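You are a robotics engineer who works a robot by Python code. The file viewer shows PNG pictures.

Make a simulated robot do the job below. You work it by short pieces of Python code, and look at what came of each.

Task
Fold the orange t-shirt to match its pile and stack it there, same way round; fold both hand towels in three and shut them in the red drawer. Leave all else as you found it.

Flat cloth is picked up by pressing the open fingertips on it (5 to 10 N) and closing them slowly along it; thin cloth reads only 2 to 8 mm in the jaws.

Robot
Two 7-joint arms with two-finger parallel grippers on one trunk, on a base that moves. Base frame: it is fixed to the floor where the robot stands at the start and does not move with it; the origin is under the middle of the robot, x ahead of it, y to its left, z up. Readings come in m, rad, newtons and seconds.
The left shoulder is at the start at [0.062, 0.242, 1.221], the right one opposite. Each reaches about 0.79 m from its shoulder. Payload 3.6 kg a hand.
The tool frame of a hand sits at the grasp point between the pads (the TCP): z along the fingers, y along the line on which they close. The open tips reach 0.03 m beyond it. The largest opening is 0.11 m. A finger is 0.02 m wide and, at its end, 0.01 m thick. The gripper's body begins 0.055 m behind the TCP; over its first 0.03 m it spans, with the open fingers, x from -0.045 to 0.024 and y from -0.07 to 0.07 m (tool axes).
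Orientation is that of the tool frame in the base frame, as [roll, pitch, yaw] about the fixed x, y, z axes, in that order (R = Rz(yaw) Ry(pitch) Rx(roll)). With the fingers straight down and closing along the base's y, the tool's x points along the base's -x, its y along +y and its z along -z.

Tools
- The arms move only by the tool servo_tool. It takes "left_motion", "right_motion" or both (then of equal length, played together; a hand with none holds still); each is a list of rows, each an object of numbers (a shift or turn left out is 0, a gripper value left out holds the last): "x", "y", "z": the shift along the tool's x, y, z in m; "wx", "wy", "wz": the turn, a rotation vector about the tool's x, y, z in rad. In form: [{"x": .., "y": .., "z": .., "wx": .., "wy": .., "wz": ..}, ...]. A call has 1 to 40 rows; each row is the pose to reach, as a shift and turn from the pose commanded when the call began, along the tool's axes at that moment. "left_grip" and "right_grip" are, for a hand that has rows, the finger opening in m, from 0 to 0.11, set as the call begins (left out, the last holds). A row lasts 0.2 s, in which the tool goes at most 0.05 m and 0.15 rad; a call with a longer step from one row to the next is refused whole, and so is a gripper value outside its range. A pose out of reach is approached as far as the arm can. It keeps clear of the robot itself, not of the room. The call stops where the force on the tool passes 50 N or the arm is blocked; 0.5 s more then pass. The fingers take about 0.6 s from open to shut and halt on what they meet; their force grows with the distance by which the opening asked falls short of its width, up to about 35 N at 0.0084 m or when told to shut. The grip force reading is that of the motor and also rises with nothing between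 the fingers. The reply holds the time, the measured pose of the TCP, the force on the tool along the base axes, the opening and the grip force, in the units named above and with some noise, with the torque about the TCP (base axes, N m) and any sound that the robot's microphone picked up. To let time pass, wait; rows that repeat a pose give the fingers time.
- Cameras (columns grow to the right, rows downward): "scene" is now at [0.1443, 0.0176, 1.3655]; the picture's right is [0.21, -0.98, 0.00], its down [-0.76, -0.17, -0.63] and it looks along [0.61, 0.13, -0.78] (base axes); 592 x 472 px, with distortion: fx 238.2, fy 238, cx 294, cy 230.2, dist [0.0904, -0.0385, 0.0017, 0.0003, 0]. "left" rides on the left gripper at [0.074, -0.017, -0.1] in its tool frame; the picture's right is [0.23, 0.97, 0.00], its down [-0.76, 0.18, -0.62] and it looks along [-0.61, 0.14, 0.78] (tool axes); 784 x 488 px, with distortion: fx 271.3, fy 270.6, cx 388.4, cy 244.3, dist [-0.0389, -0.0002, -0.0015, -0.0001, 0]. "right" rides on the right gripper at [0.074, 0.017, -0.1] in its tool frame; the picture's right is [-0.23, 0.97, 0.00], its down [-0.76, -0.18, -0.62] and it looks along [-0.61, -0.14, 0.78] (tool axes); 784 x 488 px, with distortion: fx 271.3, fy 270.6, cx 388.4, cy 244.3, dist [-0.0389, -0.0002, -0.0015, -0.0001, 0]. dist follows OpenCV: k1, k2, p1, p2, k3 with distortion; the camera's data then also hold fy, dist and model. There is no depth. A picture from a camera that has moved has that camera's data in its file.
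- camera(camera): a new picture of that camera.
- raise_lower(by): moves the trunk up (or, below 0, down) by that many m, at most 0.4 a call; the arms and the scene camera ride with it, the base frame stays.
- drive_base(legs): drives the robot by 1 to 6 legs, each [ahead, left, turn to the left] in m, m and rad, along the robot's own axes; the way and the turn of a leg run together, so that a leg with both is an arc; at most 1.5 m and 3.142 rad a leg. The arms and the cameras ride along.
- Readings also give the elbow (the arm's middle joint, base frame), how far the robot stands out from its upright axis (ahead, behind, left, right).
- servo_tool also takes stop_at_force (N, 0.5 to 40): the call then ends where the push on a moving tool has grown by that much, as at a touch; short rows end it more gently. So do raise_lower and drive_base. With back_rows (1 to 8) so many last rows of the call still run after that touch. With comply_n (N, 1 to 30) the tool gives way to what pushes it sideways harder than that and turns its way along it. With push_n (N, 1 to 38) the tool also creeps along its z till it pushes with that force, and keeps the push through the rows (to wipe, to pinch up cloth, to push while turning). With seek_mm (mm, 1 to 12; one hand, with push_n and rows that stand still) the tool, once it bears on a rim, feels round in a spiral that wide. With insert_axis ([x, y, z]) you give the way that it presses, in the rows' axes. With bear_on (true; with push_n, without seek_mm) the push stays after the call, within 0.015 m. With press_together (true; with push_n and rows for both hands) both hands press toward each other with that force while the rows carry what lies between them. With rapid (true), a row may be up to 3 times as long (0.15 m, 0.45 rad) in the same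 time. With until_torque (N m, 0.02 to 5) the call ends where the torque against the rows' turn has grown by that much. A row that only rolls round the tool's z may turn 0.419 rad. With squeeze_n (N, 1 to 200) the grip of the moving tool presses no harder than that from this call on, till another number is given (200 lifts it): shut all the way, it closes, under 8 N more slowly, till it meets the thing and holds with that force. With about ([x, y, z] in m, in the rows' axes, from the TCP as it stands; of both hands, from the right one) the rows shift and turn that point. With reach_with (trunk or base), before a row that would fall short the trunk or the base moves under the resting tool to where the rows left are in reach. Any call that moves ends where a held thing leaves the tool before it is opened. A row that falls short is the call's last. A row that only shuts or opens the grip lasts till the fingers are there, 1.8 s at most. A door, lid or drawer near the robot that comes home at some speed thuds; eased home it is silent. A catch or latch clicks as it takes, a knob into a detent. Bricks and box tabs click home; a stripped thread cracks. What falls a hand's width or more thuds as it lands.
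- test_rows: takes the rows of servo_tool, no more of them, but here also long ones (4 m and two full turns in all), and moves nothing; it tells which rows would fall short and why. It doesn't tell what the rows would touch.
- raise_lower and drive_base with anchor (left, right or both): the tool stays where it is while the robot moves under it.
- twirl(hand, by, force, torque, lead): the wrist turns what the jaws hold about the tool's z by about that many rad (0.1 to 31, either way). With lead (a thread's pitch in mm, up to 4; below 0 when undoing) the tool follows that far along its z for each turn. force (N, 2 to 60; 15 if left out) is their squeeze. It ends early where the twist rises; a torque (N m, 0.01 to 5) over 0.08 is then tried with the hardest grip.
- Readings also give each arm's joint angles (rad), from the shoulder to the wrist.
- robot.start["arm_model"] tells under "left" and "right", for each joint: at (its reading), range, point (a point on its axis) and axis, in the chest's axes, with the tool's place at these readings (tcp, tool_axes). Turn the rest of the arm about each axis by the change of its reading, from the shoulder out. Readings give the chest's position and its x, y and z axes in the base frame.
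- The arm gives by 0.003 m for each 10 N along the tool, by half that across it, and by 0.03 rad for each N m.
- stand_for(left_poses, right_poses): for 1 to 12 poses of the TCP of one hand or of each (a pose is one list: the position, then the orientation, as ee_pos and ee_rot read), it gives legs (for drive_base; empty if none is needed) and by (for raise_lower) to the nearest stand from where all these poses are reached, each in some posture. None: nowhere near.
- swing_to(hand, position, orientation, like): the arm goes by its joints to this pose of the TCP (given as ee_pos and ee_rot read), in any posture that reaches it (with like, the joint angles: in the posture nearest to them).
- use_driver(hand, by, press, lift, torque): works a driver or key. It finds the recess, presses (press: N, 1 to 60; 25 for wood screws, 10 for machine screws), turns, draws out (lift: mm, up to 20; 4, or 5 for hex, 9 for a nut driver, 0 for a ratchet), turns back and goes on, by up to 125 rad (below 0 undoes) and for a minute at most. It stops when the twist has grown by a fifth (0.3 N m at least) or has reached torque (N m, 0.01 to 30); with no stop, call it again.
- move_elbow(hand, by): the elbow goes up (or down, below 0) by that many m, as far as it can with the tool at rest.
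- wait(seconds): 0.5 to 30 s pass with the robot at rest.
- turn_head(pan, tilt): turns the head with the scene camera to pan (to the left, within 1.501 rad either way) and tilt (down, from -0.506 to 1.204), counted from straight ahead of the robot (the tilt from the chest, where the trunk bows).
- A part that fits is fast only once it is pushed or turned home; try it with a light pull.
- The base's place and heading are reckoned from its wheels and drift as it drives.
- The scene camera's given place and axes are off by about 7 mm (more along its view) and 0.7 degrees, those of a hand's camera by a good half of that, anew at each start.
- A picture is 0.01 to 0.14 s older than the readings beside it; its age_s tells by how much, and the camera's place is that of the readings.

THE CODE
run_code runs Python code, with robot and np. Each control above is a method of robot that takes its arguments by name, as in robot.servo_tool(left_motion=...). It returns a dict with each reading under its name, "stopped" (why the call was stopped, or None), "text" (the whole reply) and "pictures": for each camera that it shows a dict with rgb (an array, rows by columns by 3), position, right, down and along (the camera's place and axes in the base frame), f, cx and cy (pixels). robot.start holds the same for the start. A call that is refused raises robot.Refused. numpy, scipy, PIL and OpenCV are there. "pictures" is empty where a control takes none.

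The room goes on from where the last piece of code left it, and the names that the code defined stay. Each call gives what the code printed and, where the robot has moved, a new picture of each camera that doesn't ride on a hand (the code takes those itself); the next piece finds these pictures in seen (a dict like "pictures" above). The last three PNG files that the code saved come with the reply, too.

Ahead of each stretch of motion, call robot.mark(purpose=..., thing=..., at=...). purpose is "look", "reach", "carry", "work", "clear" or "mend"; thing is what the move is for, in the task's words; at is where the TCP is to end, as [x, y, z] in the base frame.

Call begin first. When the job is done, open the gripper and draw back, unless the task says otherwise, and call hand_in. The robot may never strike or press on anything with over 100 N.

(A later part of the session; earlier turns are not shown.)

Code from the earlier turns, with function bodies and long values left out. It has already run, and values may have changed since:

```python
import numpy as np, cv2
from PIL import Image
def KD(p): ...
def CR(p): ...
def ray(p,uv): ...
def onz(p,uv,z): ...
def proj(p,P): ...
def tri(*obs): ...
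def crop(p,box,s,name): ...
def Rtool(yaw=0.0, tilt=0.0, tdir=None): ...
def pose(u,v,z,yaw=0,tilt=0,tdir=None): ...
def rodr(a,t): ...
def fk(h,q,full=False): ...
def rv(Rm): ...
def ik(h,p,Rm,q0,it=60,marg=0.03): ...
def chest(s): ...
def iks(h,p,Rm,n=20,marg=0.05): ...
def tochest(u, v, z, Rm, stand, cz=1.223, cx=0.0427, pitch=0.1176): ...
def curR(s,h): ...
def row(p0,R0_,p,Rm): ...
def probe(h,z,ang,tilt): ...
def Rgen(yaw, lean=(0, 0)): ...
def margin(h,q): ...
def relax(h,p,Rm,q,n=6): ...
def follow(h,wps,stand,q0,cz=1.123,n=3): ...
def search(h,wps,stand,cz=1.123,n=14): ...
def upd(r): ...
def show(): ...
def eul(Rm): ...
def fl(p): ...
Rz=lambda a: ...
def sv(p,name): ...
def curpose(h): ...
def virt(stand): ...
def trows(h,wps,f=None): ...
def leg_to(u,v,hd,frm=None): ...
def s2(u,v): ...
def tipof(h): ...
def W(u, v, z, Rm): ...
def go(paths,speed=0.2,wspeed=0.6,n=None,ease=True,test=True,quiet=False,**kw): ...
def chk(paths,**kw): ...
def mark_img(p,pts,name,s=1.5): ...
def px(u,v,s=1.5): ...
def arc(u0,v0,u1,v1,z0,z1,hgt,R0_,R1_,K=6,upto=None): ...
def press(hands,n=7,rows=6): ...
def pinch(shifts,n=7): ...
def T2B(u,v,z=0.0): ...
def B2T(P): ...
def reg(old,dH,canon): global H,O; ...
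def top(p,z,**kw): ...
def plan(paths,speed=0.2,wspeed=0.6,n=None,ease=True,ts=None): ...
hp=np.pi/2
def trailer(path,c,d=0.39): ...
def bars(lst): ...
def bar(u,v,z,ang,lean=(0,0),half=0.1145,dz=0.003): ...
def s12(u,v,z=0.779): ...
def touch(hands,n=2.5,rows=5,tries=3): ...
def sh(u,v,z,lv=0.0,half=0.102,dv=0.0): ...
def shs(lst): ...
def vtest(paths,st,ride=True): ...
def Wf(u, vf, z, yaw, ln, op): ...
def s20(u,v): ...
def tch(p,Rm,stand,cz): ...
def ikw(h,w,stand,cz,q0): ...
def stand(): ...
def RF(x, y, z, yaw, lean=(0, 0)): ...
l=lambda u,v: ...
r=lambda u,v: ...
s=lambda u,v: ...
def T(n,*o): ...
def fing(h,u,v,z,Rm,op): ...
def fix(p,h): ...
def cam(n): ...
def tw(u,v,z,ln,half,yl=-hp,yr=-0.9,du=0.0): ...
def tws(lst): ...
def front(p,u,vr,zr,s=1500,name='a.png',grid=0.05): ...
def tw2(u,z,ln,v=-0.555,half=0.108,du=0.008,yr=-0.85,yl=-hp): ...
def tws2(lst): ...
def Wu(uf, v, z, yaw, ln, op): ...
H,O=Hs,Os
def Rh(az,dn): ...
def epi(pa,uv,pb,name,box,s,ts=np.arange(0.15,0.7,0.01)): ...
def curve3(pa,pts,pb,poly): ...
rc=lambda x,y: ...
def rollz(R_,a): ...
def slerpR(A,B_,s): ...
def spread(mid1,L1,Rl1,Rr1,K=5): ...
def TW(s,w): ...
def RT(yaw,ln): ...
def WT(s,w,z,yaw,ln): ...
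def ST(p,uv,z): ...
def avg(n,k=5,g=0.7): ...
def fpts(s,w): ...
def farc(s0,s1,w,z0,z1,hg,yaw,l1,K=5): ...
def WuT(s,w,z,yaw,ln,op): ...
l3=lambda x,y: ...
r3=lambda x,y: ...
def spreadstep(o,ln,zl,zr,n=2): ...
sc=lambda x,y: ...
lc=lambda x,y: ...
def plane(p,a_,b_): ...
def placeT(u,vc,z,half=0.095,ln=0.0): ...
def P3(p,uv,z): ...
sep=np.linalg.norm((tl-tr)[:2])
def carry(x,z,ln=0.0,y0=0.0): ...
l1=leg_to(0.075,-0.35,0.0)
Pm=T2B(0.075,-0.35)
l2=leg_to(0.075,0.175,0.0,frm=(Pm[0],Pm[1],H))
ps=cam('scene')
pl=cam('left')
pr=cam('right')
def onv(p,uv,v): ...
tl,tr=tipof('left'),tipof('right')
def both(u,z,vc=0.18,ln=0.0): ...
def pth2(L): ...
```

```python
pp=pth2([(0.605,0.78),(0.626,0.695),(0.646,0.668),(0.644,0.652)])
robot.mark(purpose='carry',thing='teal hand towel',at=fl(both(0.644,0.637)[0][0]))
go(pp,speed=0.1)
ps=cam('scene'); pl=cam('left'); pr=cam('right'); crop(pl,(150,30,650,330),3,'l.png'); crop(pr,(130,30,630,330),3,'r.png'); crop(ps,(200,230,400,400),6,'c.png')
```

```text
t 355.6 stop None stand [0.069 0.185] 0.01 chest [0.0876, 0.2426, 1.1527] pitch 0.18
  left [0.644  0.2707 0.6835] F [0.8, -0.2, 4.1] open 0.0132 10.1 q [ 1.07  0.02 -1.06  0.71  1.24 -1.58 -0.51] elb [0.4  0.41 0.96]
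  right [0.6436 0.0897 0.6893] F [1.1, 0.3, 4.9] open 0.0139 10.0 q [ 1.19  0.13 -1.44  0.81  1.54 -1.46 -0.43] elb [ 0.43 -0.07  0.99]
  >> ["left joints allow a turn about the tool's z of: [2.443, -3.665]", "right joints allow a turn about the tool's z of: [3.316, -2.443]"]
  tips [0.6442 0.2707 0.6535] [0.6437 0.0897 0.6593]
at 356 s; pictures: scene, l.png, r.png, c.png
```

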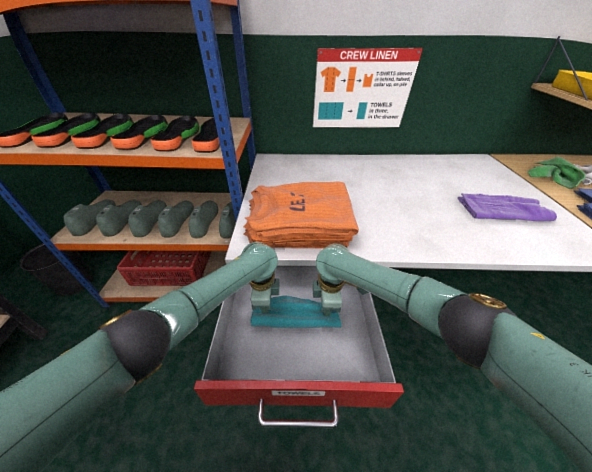

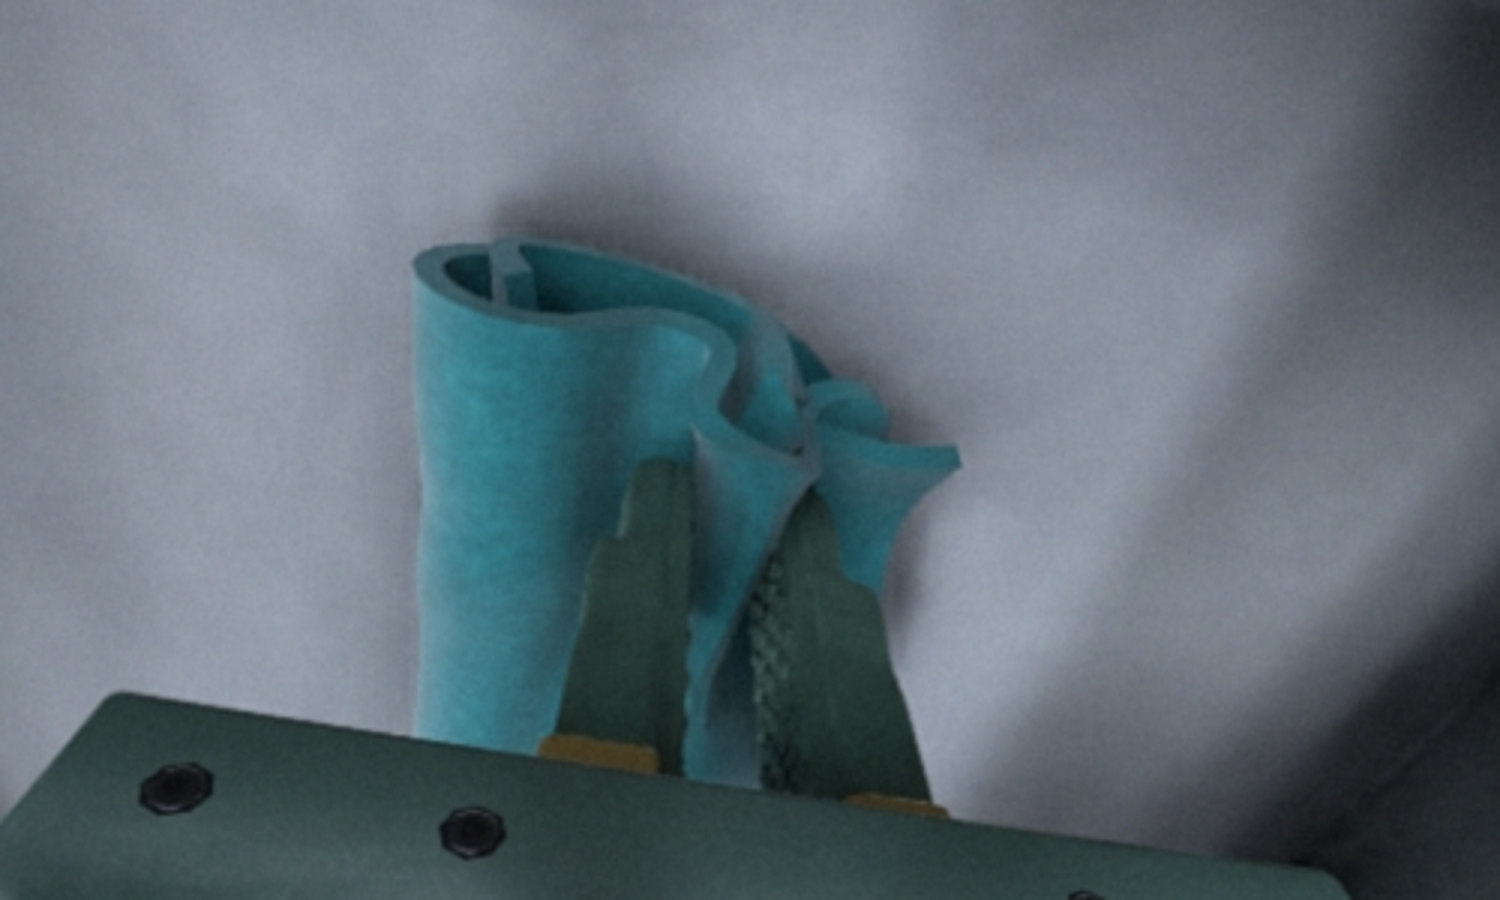

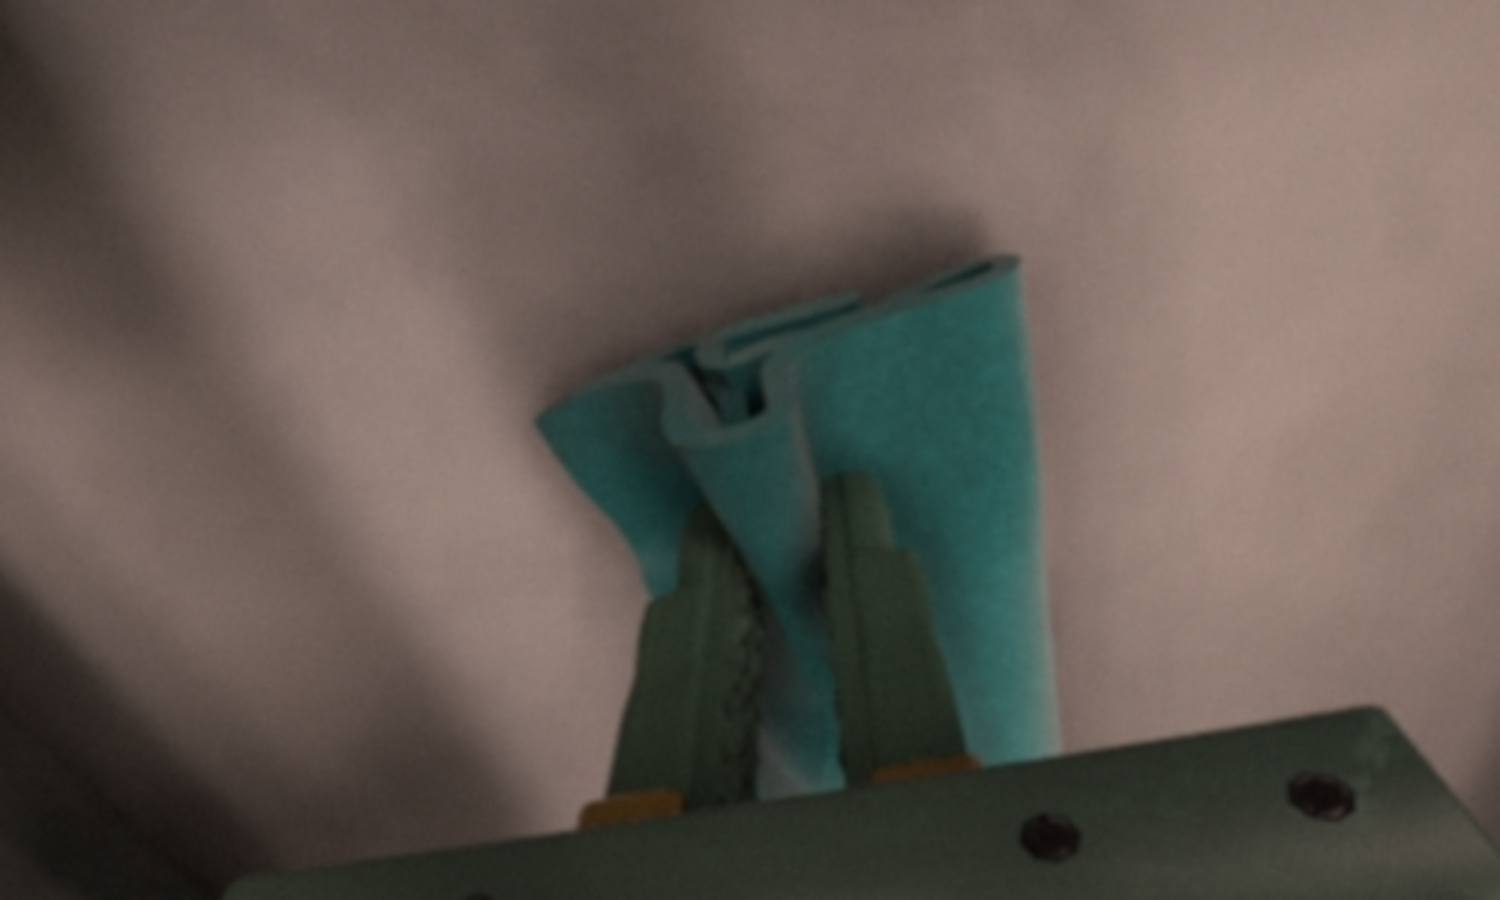

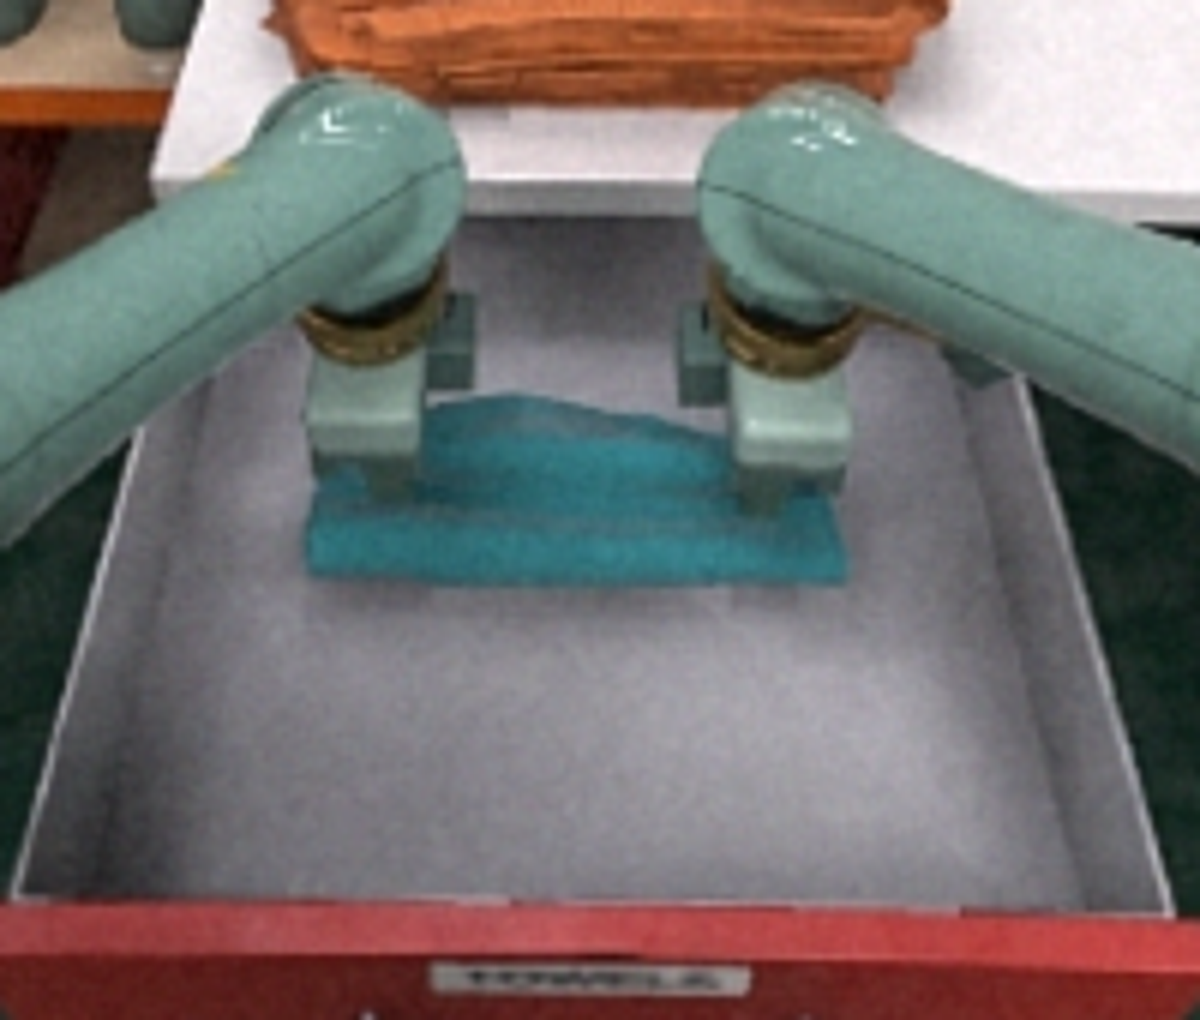

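```python
pp=pth2([(0.646,0.668,0.18,0.12),(0.652,0.682,0.18,0.3)])
robot.mark(purpose='mend',thing='teal hand towel',at=fl(pp['left'][-1][0]))
go(pp,speed=0.05,wspeed=0.4)
ps=cam('scene'); pl=cam('left'); pr=cam('right'); crop(pl,(150,30,650,330),3,'l.png'); crop(pr,(130,30,630,330),3,'r.png'); crop(ps,(200,230,400,400),6,'c.png')
```

```text
t 357.2 stop None stand [0.069 0.185] 0.01 chest [0.0881, 0.2427, 1.1525] pitch 0.18
  left [0.6435 0.2711 0.7093] F [0.3, -0.3, -0.4] open 0.013 10.3 q [ 0.96  0.22 -1.12  1.2   1.   -1.52 -0.25] elb [0.38 0.47 0.94]
  right [0.6432 0.0887 0.7135] F [0.4, 0.7, -0.5] open 0.0136 9.1 q [ 1.19  0.32 -1.52  1.25  1.2  -1.35 -0.09] elb [ 0.42 -0.13  0.99]
  >> ["left joints allow a turn about the tool's z of: [2.967, -3.84]", "right joints allow a turn about the tool's z of: [3.84, -2.967]"]
  tips [0.6523 0.271  0.6806] [0.6519 0.0886 0.6848]
at 357 s; pictures: scene, l.png, r.png, c.png
```

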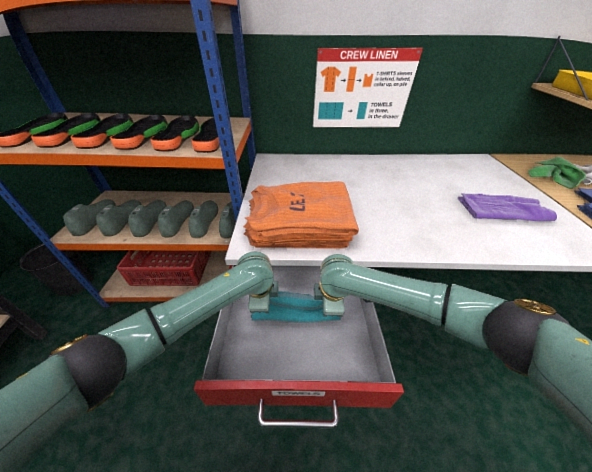

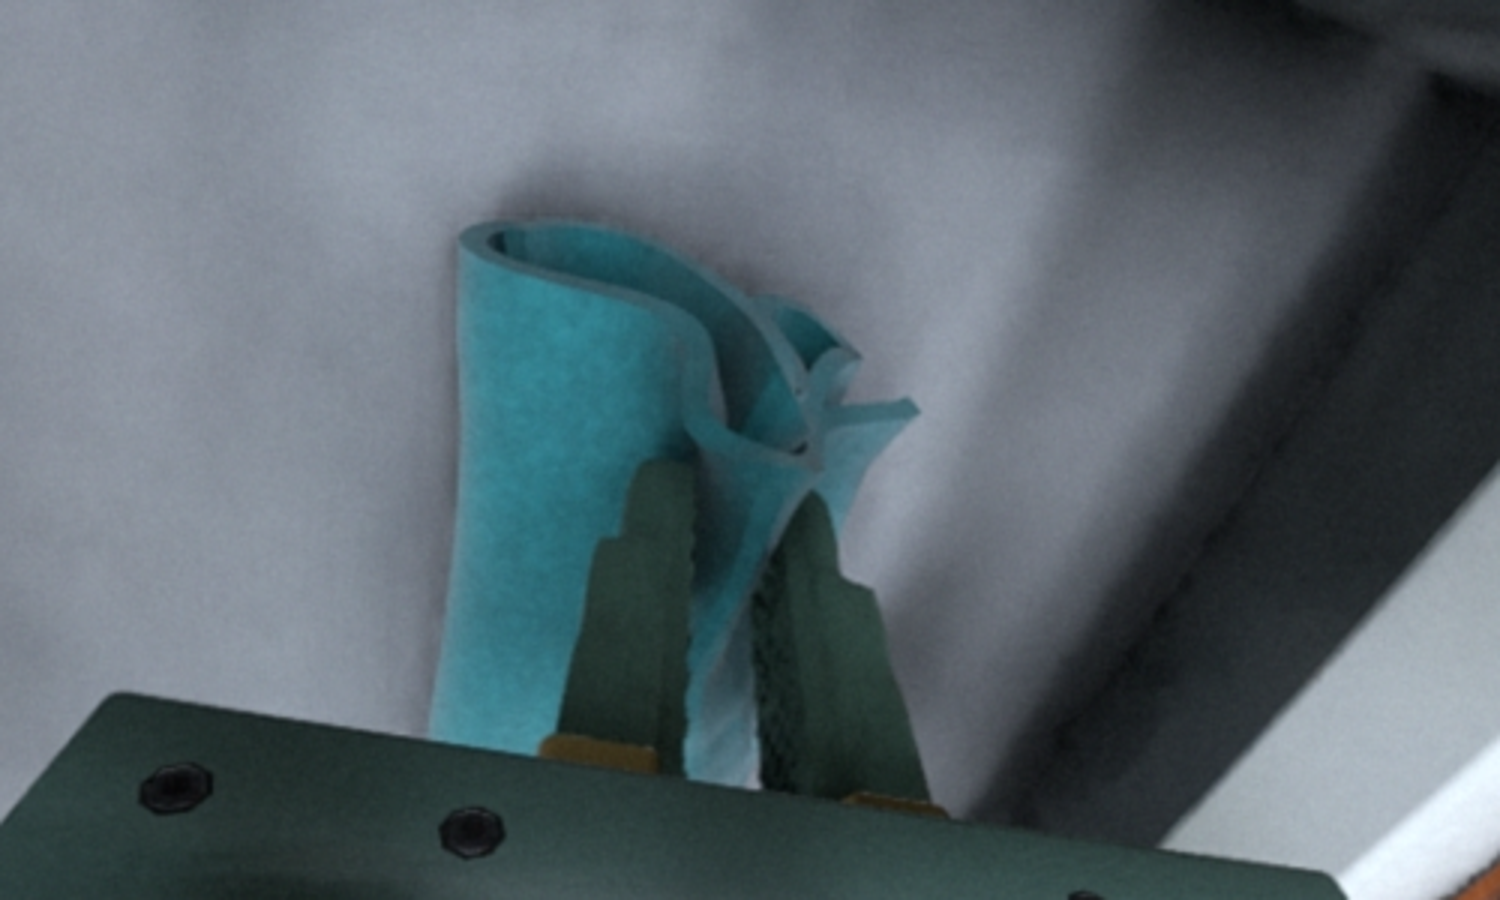

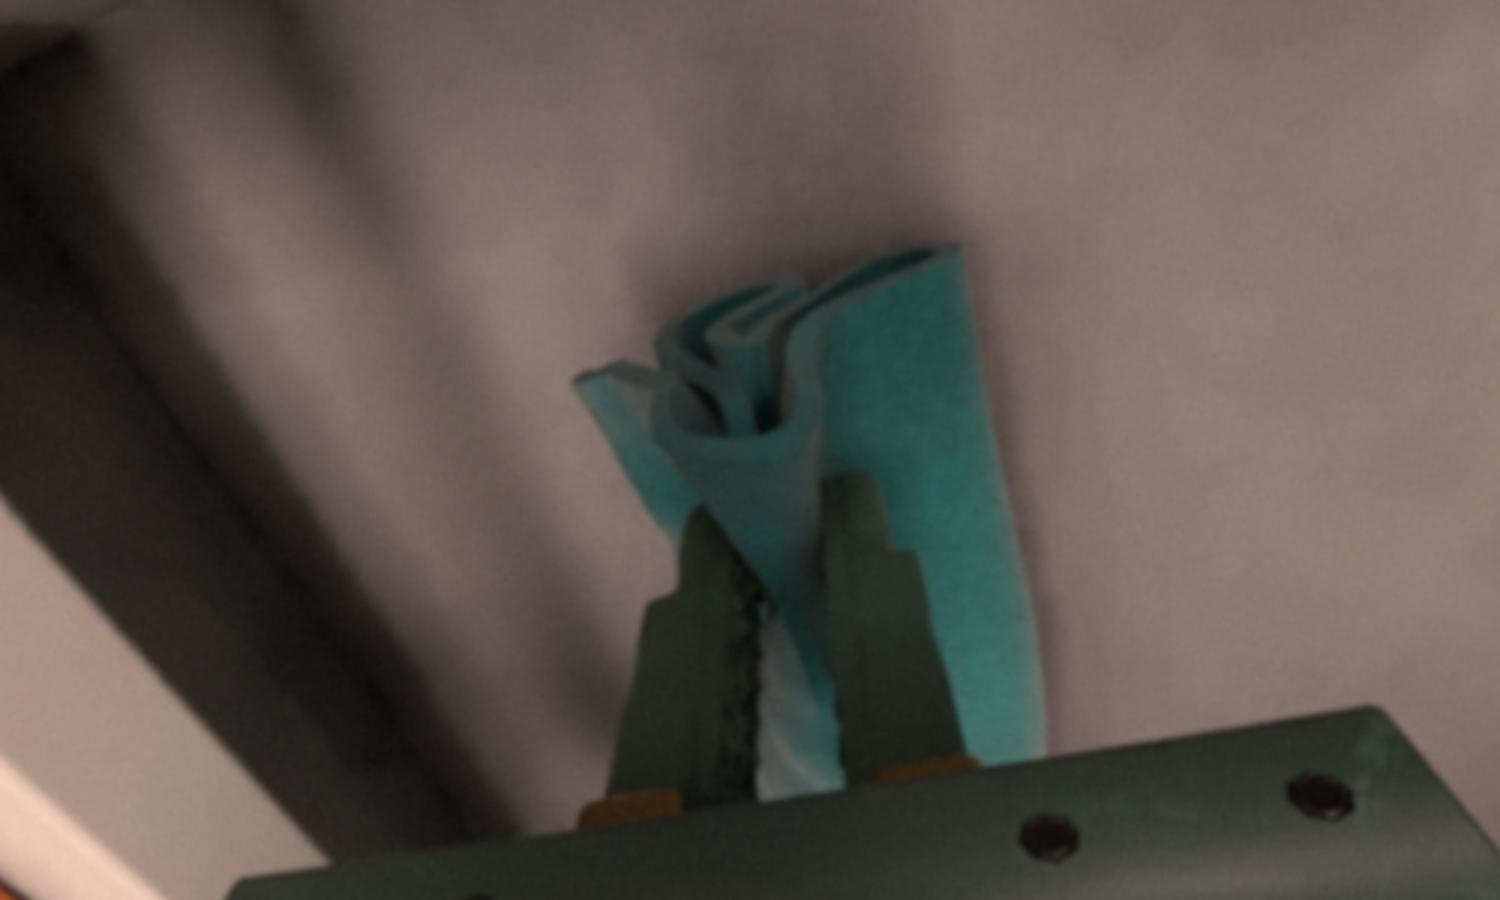

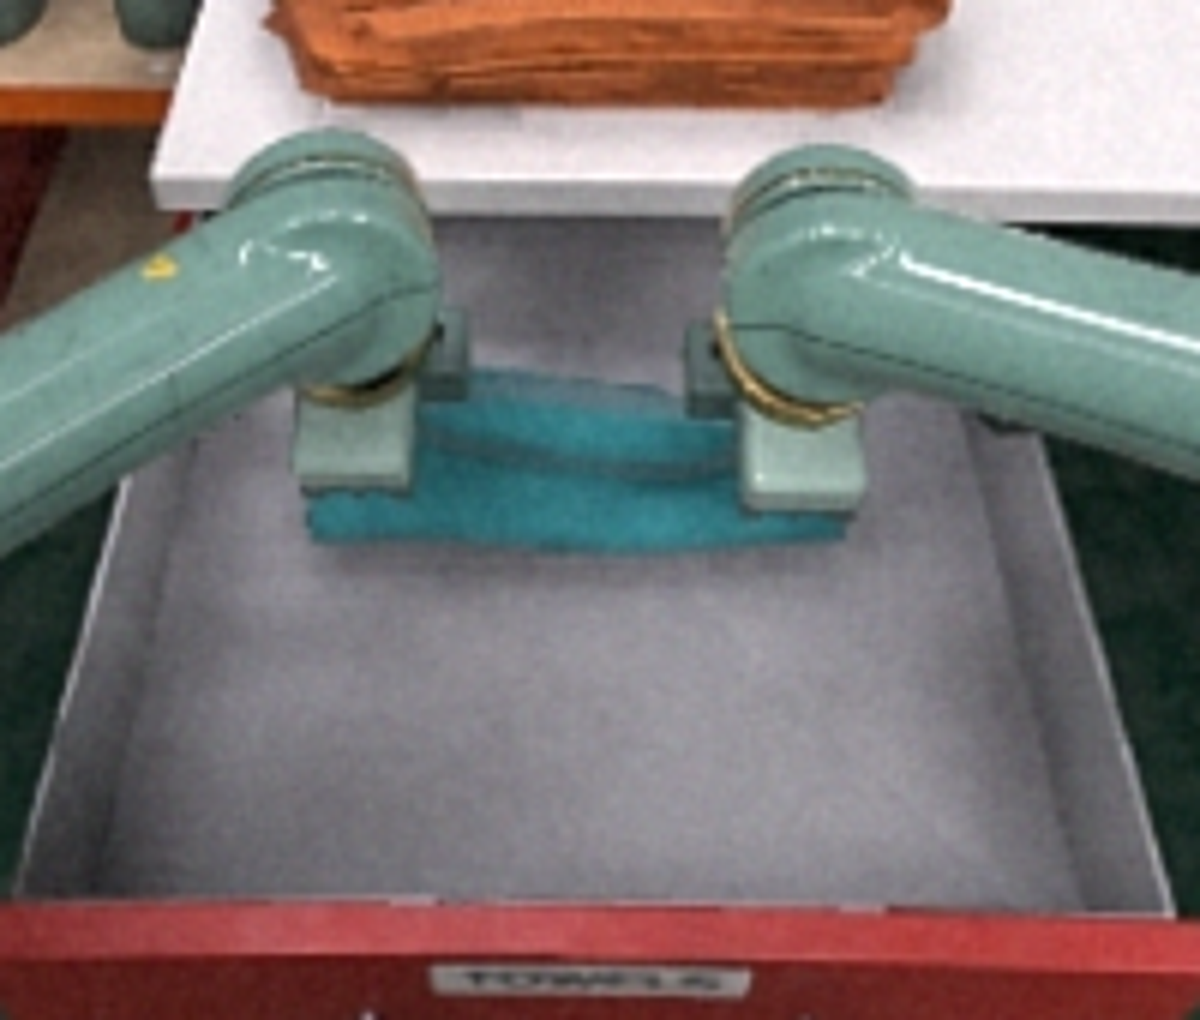

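```python
pp=pth2([(0.662,0.688,0.18,0.5),(0.672,0.686,0.18,0.72)])
chk(pp,speed=0.05,wspeed=0.4)
go(pp,speed=0.05,wspeed=0.4)
ps=cam('scene'); pl=cam('left'); pr=cam('right'); crop(pl,(150,30,650,330),3,'l.png'); crop(pr,(130,30,630,330),3,'r.png'); crop(ps,(200,230,400,400),6,'c.png')
```

```text
6 every row is in reach
t 358.9 stop None stand [0.069 0.185] 0.01 chest [0.0881, 0.2427, 1.1525] pitch 0.18
  left [0.6511 0.2705 0.7084] F [0.0, 0.2, -0.5] open 0.0121 10.4 q [ 0.85  0.29 -1.22  1.37  0.42 -1.27 -0.02] elb [0.35 0.49 0.92]
  right [0.6521 0.0898 0.7134] F [0.2, 1.1, -0.8] open 0.0132 9.7 q [ 1.1   0.38 -1.6   1.42  0.56 -1.23  0.26] elb [ 0.4  -0.15  0.97]
  >> ["left joints allow a turn about the tool's z of: [3.84, -2.618]", "right joints allow a turn about the tool's z of: [3.84, -3.84]"]
  tips [0.6709 0.2706 0.6858] [0.6719 0.0898 0.6909]
at 359 s; pictures: scene, l.png, r.png, c.png
```

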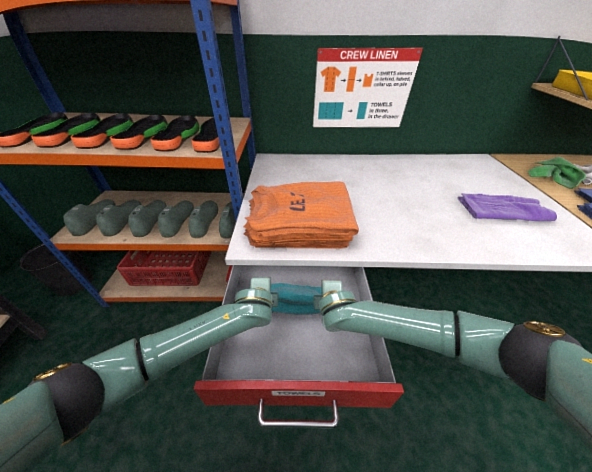

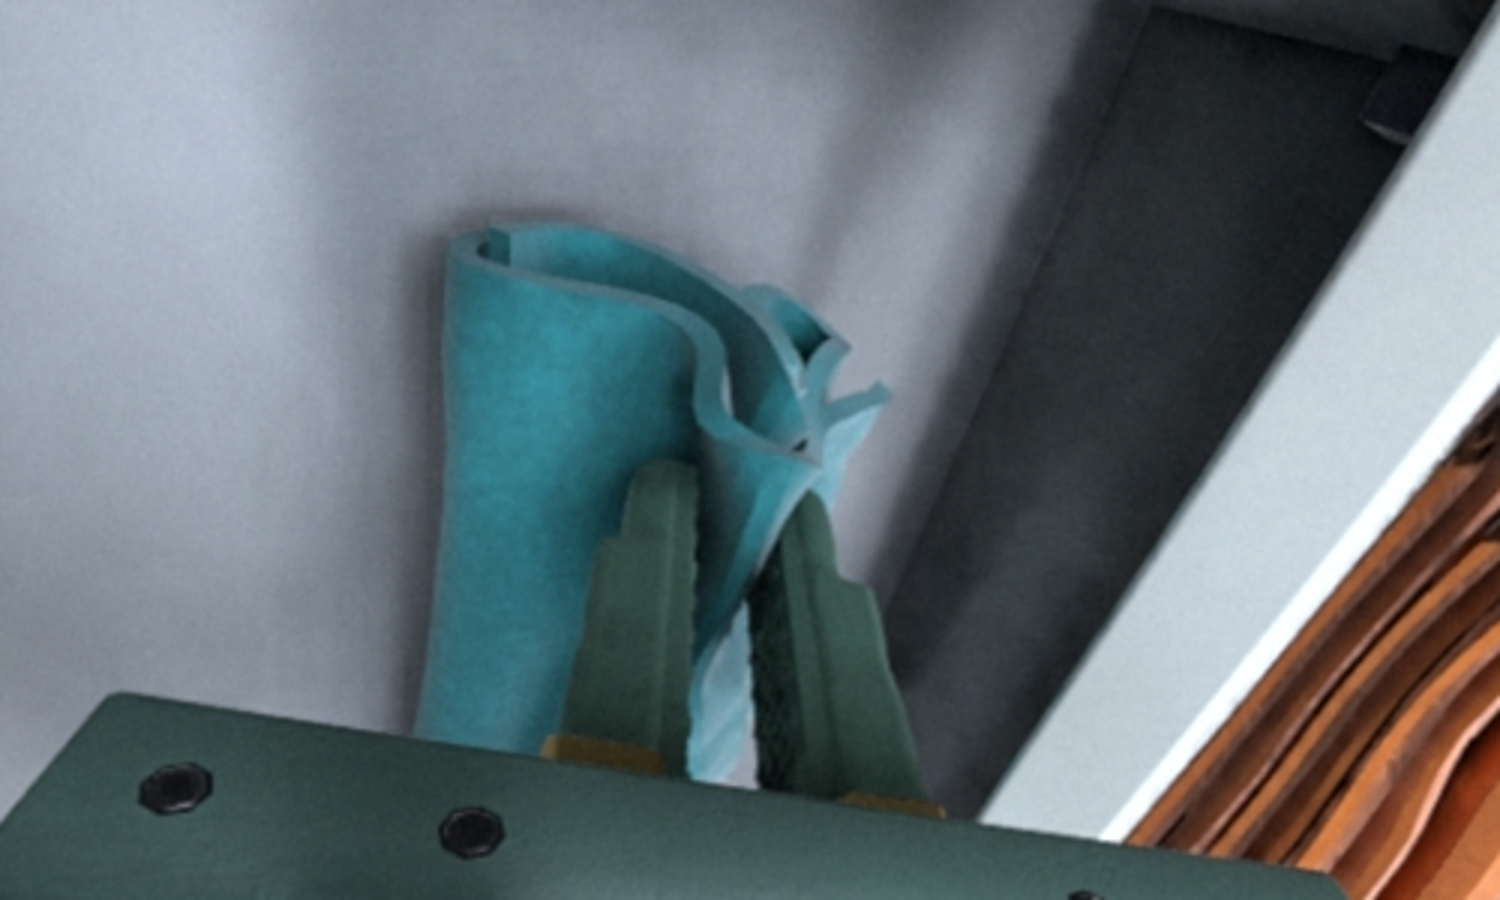

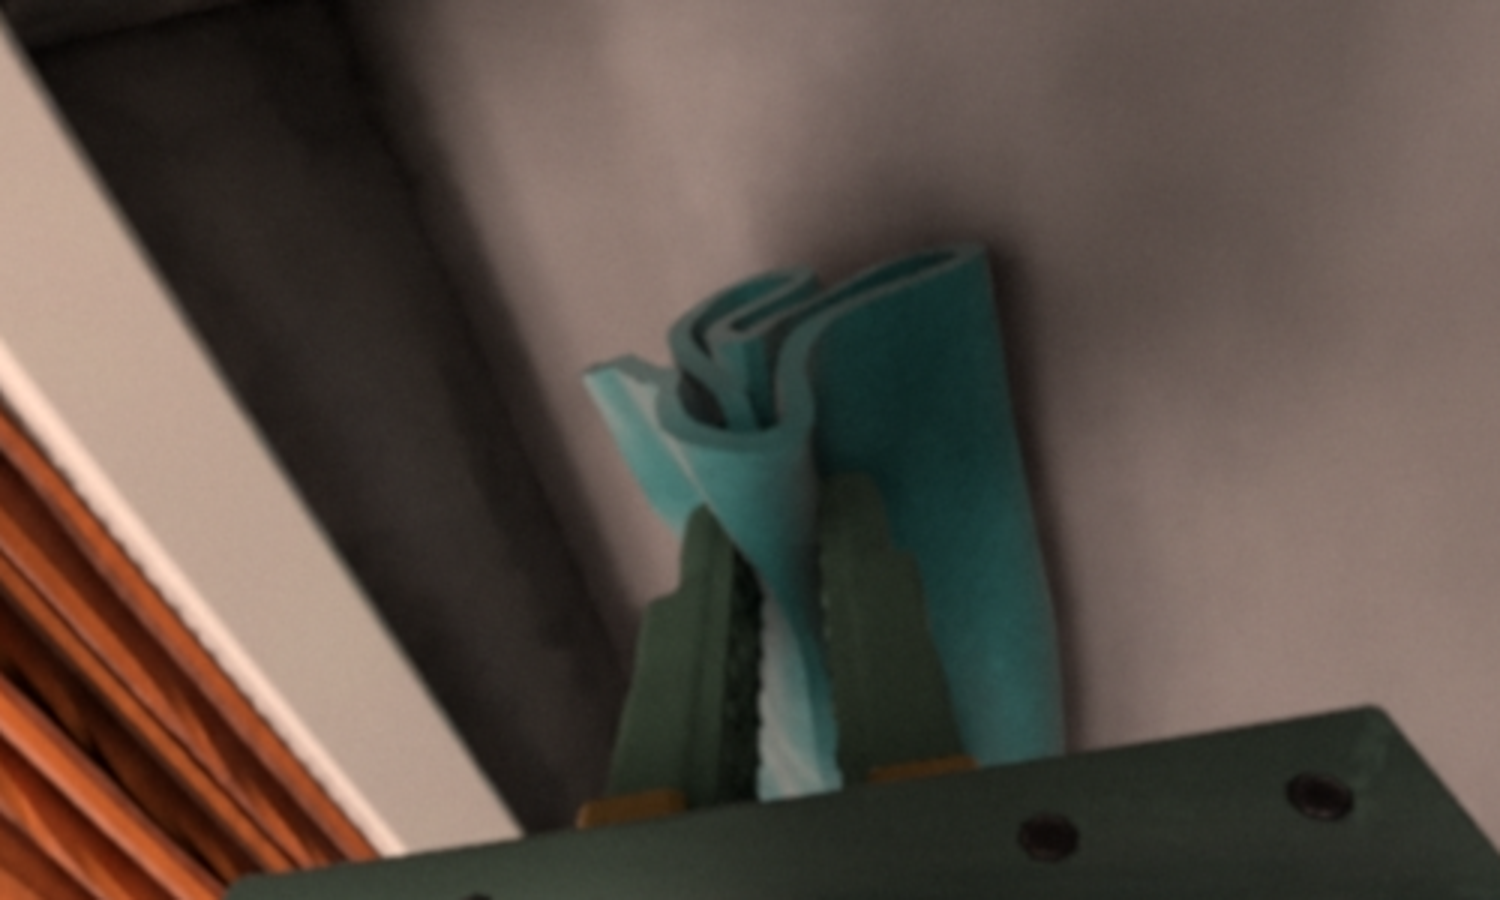

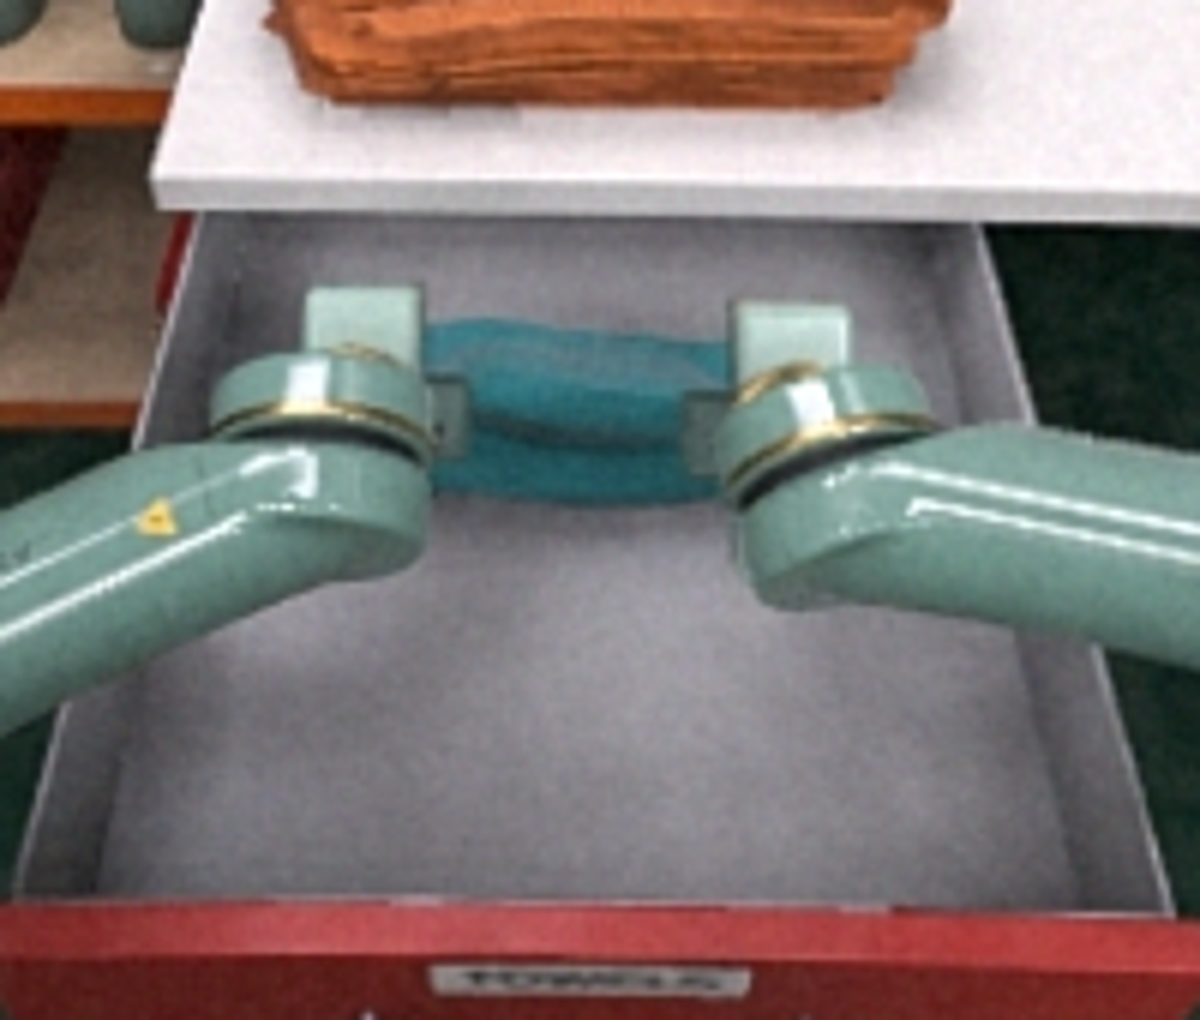

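```python
def side(p,v,ur,zr,s=5000,grid=0.02):
    zs=np.arange(zr[1],zr[0],-1/s); us=np.arange(ur[0],ur[1],1/s)
    Z,U=np.meshgrid(zs,us,indexing='ij')
    P=np.stack([U*np.cos(H)-v*np.sin(H)+O[0],U*np.sin(H)+v*np.cos(H)+O[1],Z],-1).reshape(-1,3)
    uv=proj(p,P).reshape(Z.shape+(2,)).astype(np.float32)
    img=cv2.remap(p['rgb'],uv[...,0],uv[...,1],cv2.INTER_CUBIC); ov=img.copy()
    for z in np.arange(np.ceil(zr[0]/grid)*grid,zr[1],grid):
        r_=int(round((zr[1]-z)*s)); cv2.line(ov,(0,r_),(img.shape[1],r_),(255,255,0),1); cv2.putText(ov,'%.2f'%z,(2,r_-2),0,0.5,(255,255,0),2)
    for u in np.arange(np.ceil(ur[0]/grid)*grid,ur[1],grid):
        c_=int(round((u-ur[0])*s)); cv2.line(ov,(c_,0),(c_,img.shape[0]),(255,255,0),1); cv2.putText(ov,'%.2f'%u,(c_+2,14),0,0.5,(255,255,0),2)
    return cv2.addWeighted(ov,0.4,img,0.6,0)
def sides(dl=0.031,dr=0.036,name='a.png',du=0.09,zr=(0.615,0.725)):
    a,b=avg('left',3),avg('right',3); tl,tr=tipof('left'),tipof('right'); ur=(tl[0]-du,tl[0]+du)
    Image.fromarray(np.vstack([side(a,tl[1]+dl,ur,zr),side(b,tr[1]-dr,ur,zr)])).save(name)
sides()
```

```text
at 359 s; pictures: a.png
```

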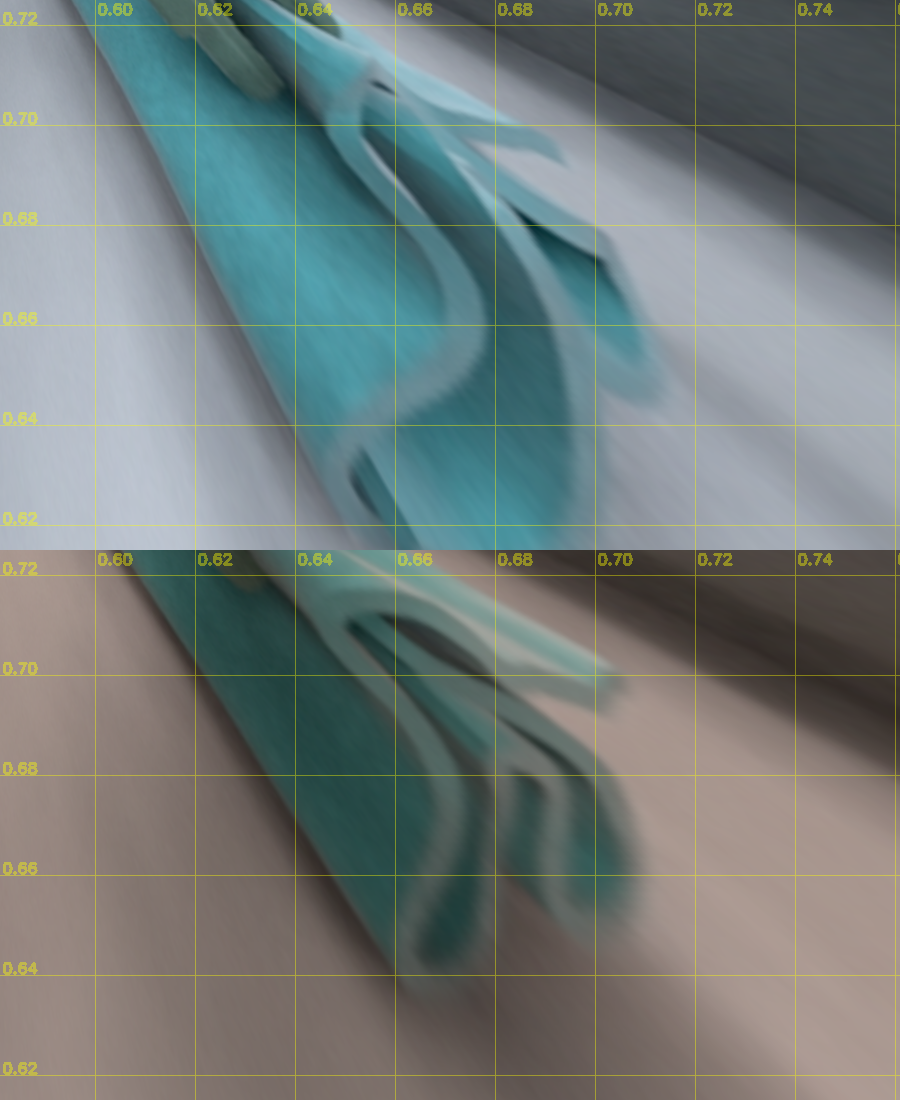

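```python
pp=pth2([(0.682,0.681,0.18,0.74),(0.697,0.675,0.18,0.78)])
robot.mark(purpose='carry',thing='teal hand towel',at=fl(both(0.65,0.645)[0][0]))
go(pp,speed=0.04,wspeed=0.4)
sides(dl=0.036)
```

```text
t 360.5 stop None stand [0.069 0.185] 0.01 chest [0.0881, 0.2427, 1.1525] pitch 0.18
  left [0.6763 0.2713 0.696 ] F [-0.1, 0.2, -0.6] open 0.0121 9.9 q [ 0.88  0.25 -1.24  1.22  0.3  -1.12 -0.02] elb [0.36 0.48 0.92]
  right [0.6761 0.0889 0.7016] F [0.0, 1.1, -0.9] open 0.013 10.2 q [ 1.09  0.33 -1.61  1.28  0.44 -1.12  0.26] elb [ 0.4  -0.13  0.96]
  >> ["left joints allow a turn about the tool's z of: [3.84, -2.793]", "right joints allow a turn about the tool's z of: [3.84, -3.84]"]
  tips [0.6974 0.2713 0.6746] [0.6973 0.089  0.6803]
at 361 s; pictures: scene, a.png
```

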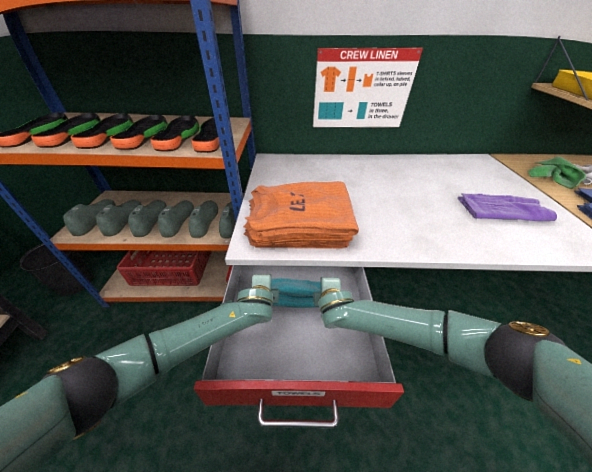

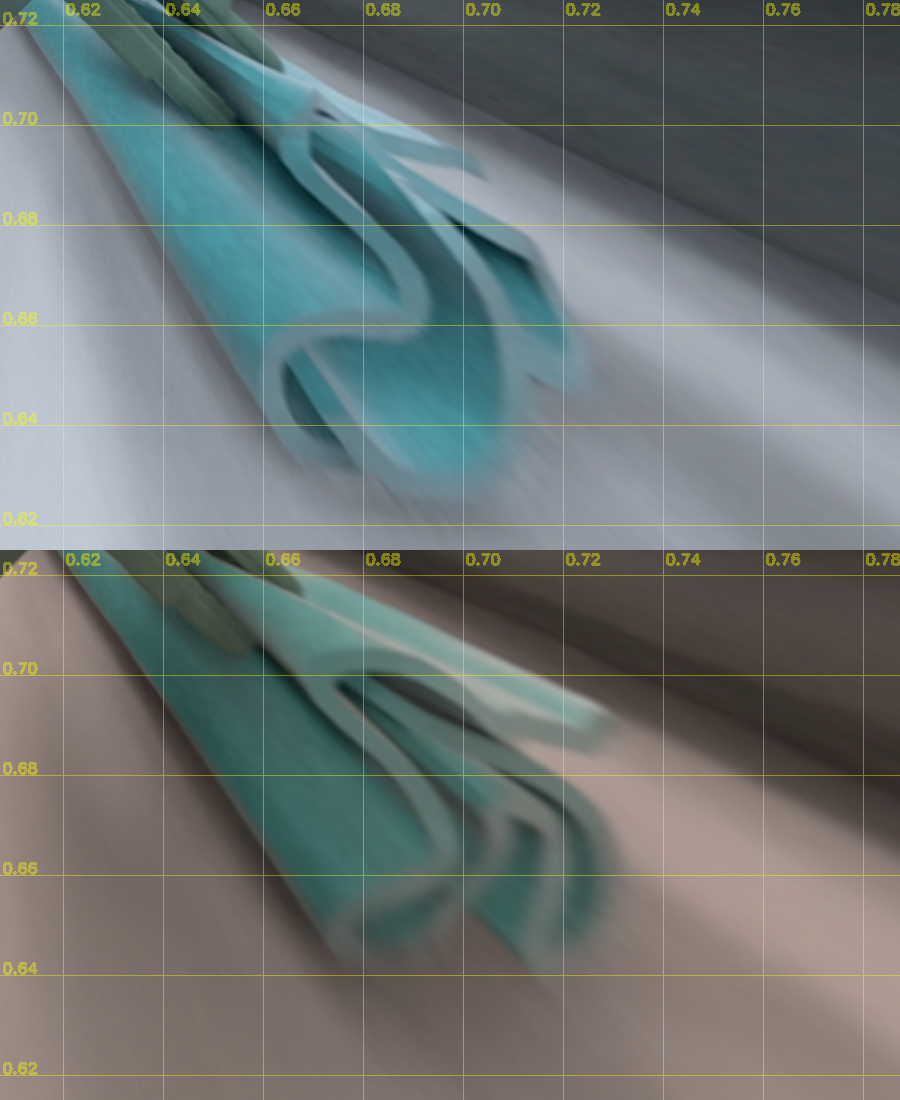

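```python
pp=pth2([(0.682,0.673,0.18,0.8),(0.668,0.667,0.18,0.8)])
go(pp,speed=0.04,wspeed=0.4)
sides(dl=0.034)
```

```text
t 361.9 stop None stand [0.069 0.185] 0.01 chest [0.0883, 0.2428, 1.1524] pitch 0.181
  left [0.6473 0.2713 0.6878] F [0.5, 0.3, -0.4] open 0.0121 9.9 q [ 0.82  0.29 -1.27  1.33  0.24 -1.16  0.06] elb [0.34 0.49 0.91]
  right [0.6467 0.0897 0.6929] F [0.4, 1.3, -0.2] open 0.013 9.9 q [ 1.03  0.36 -1.6   1.38  0.37 -1.2   0.35] elb [ 0.38 -0.14  0.95]
  >> ["left joints allow a turn about the tool's z of: [4.014, -2.618]", "right joints allow a turn about the tool's z of: [3.665, -4.014]"]
  tips [0.6688 0.2712 0.6669] [0.6682 0.0896 0.672 ]
at 362 s; pictures: scene, a.png
```

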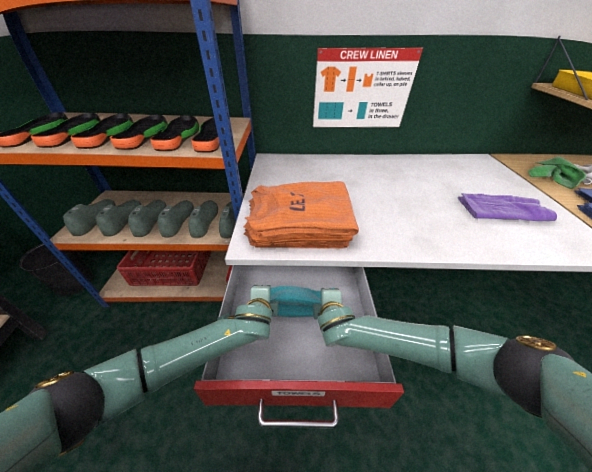

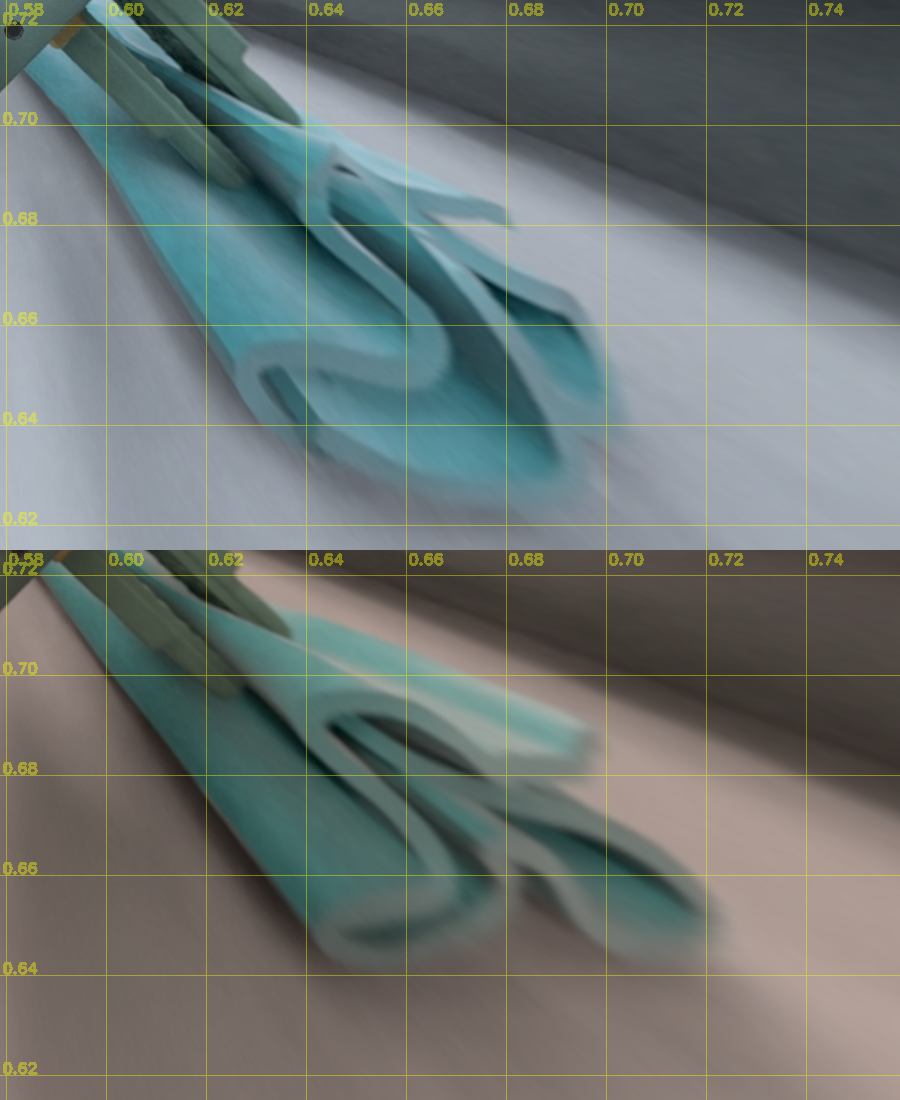

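```python
pp=pth2([(0.660,0.660,0.18,0.55),(0.654,0.655,0.18,0.28),(0.649,0.652,0.18,0.0)])
go(pp,speed=0.04,wspeed=0.5)
sides(dl=0.034)
pl=cam('left'); pr=cam('right'); crop(pl,(150,30,650,330),2,'l.png'); crop(pr,(130,30,630,330),2,'r.png')
```

```text
t 364.1 stop None stand [0.069 0.185] 0.01 chest [0.0871, 0.2425, 1.1534] pitch 0.179
  left [0.6497 0.2688 0.6874] F [2.2, 0.3, 10.1] open 0.0112 11.9 q [ 1.09 -0.   -1.06  0.65  1.25 -1.56 -0.53] elb [0.41 0.4  0.97]
  right [0.6486 0.0899 0.6885] F [1.1, 0.4, 3.6] open 0.0119 10.8 q [ 1.21  0.11 -1.46  0.75  1.56 -1.44 -0.47] elb [ 0.43 -0.06  0.99]
  >> ["left joints allow a turn about the tool's z of: [2.443, -3.665]", "right joints allow a turn about the tool's z of: [3.491, -2.443]"]
  tips [0.6498 0.2688 0.6574] [0.6487 0.09   0.6585]
at 364 s; pictures: scene, a.png, l.png, r.png
```

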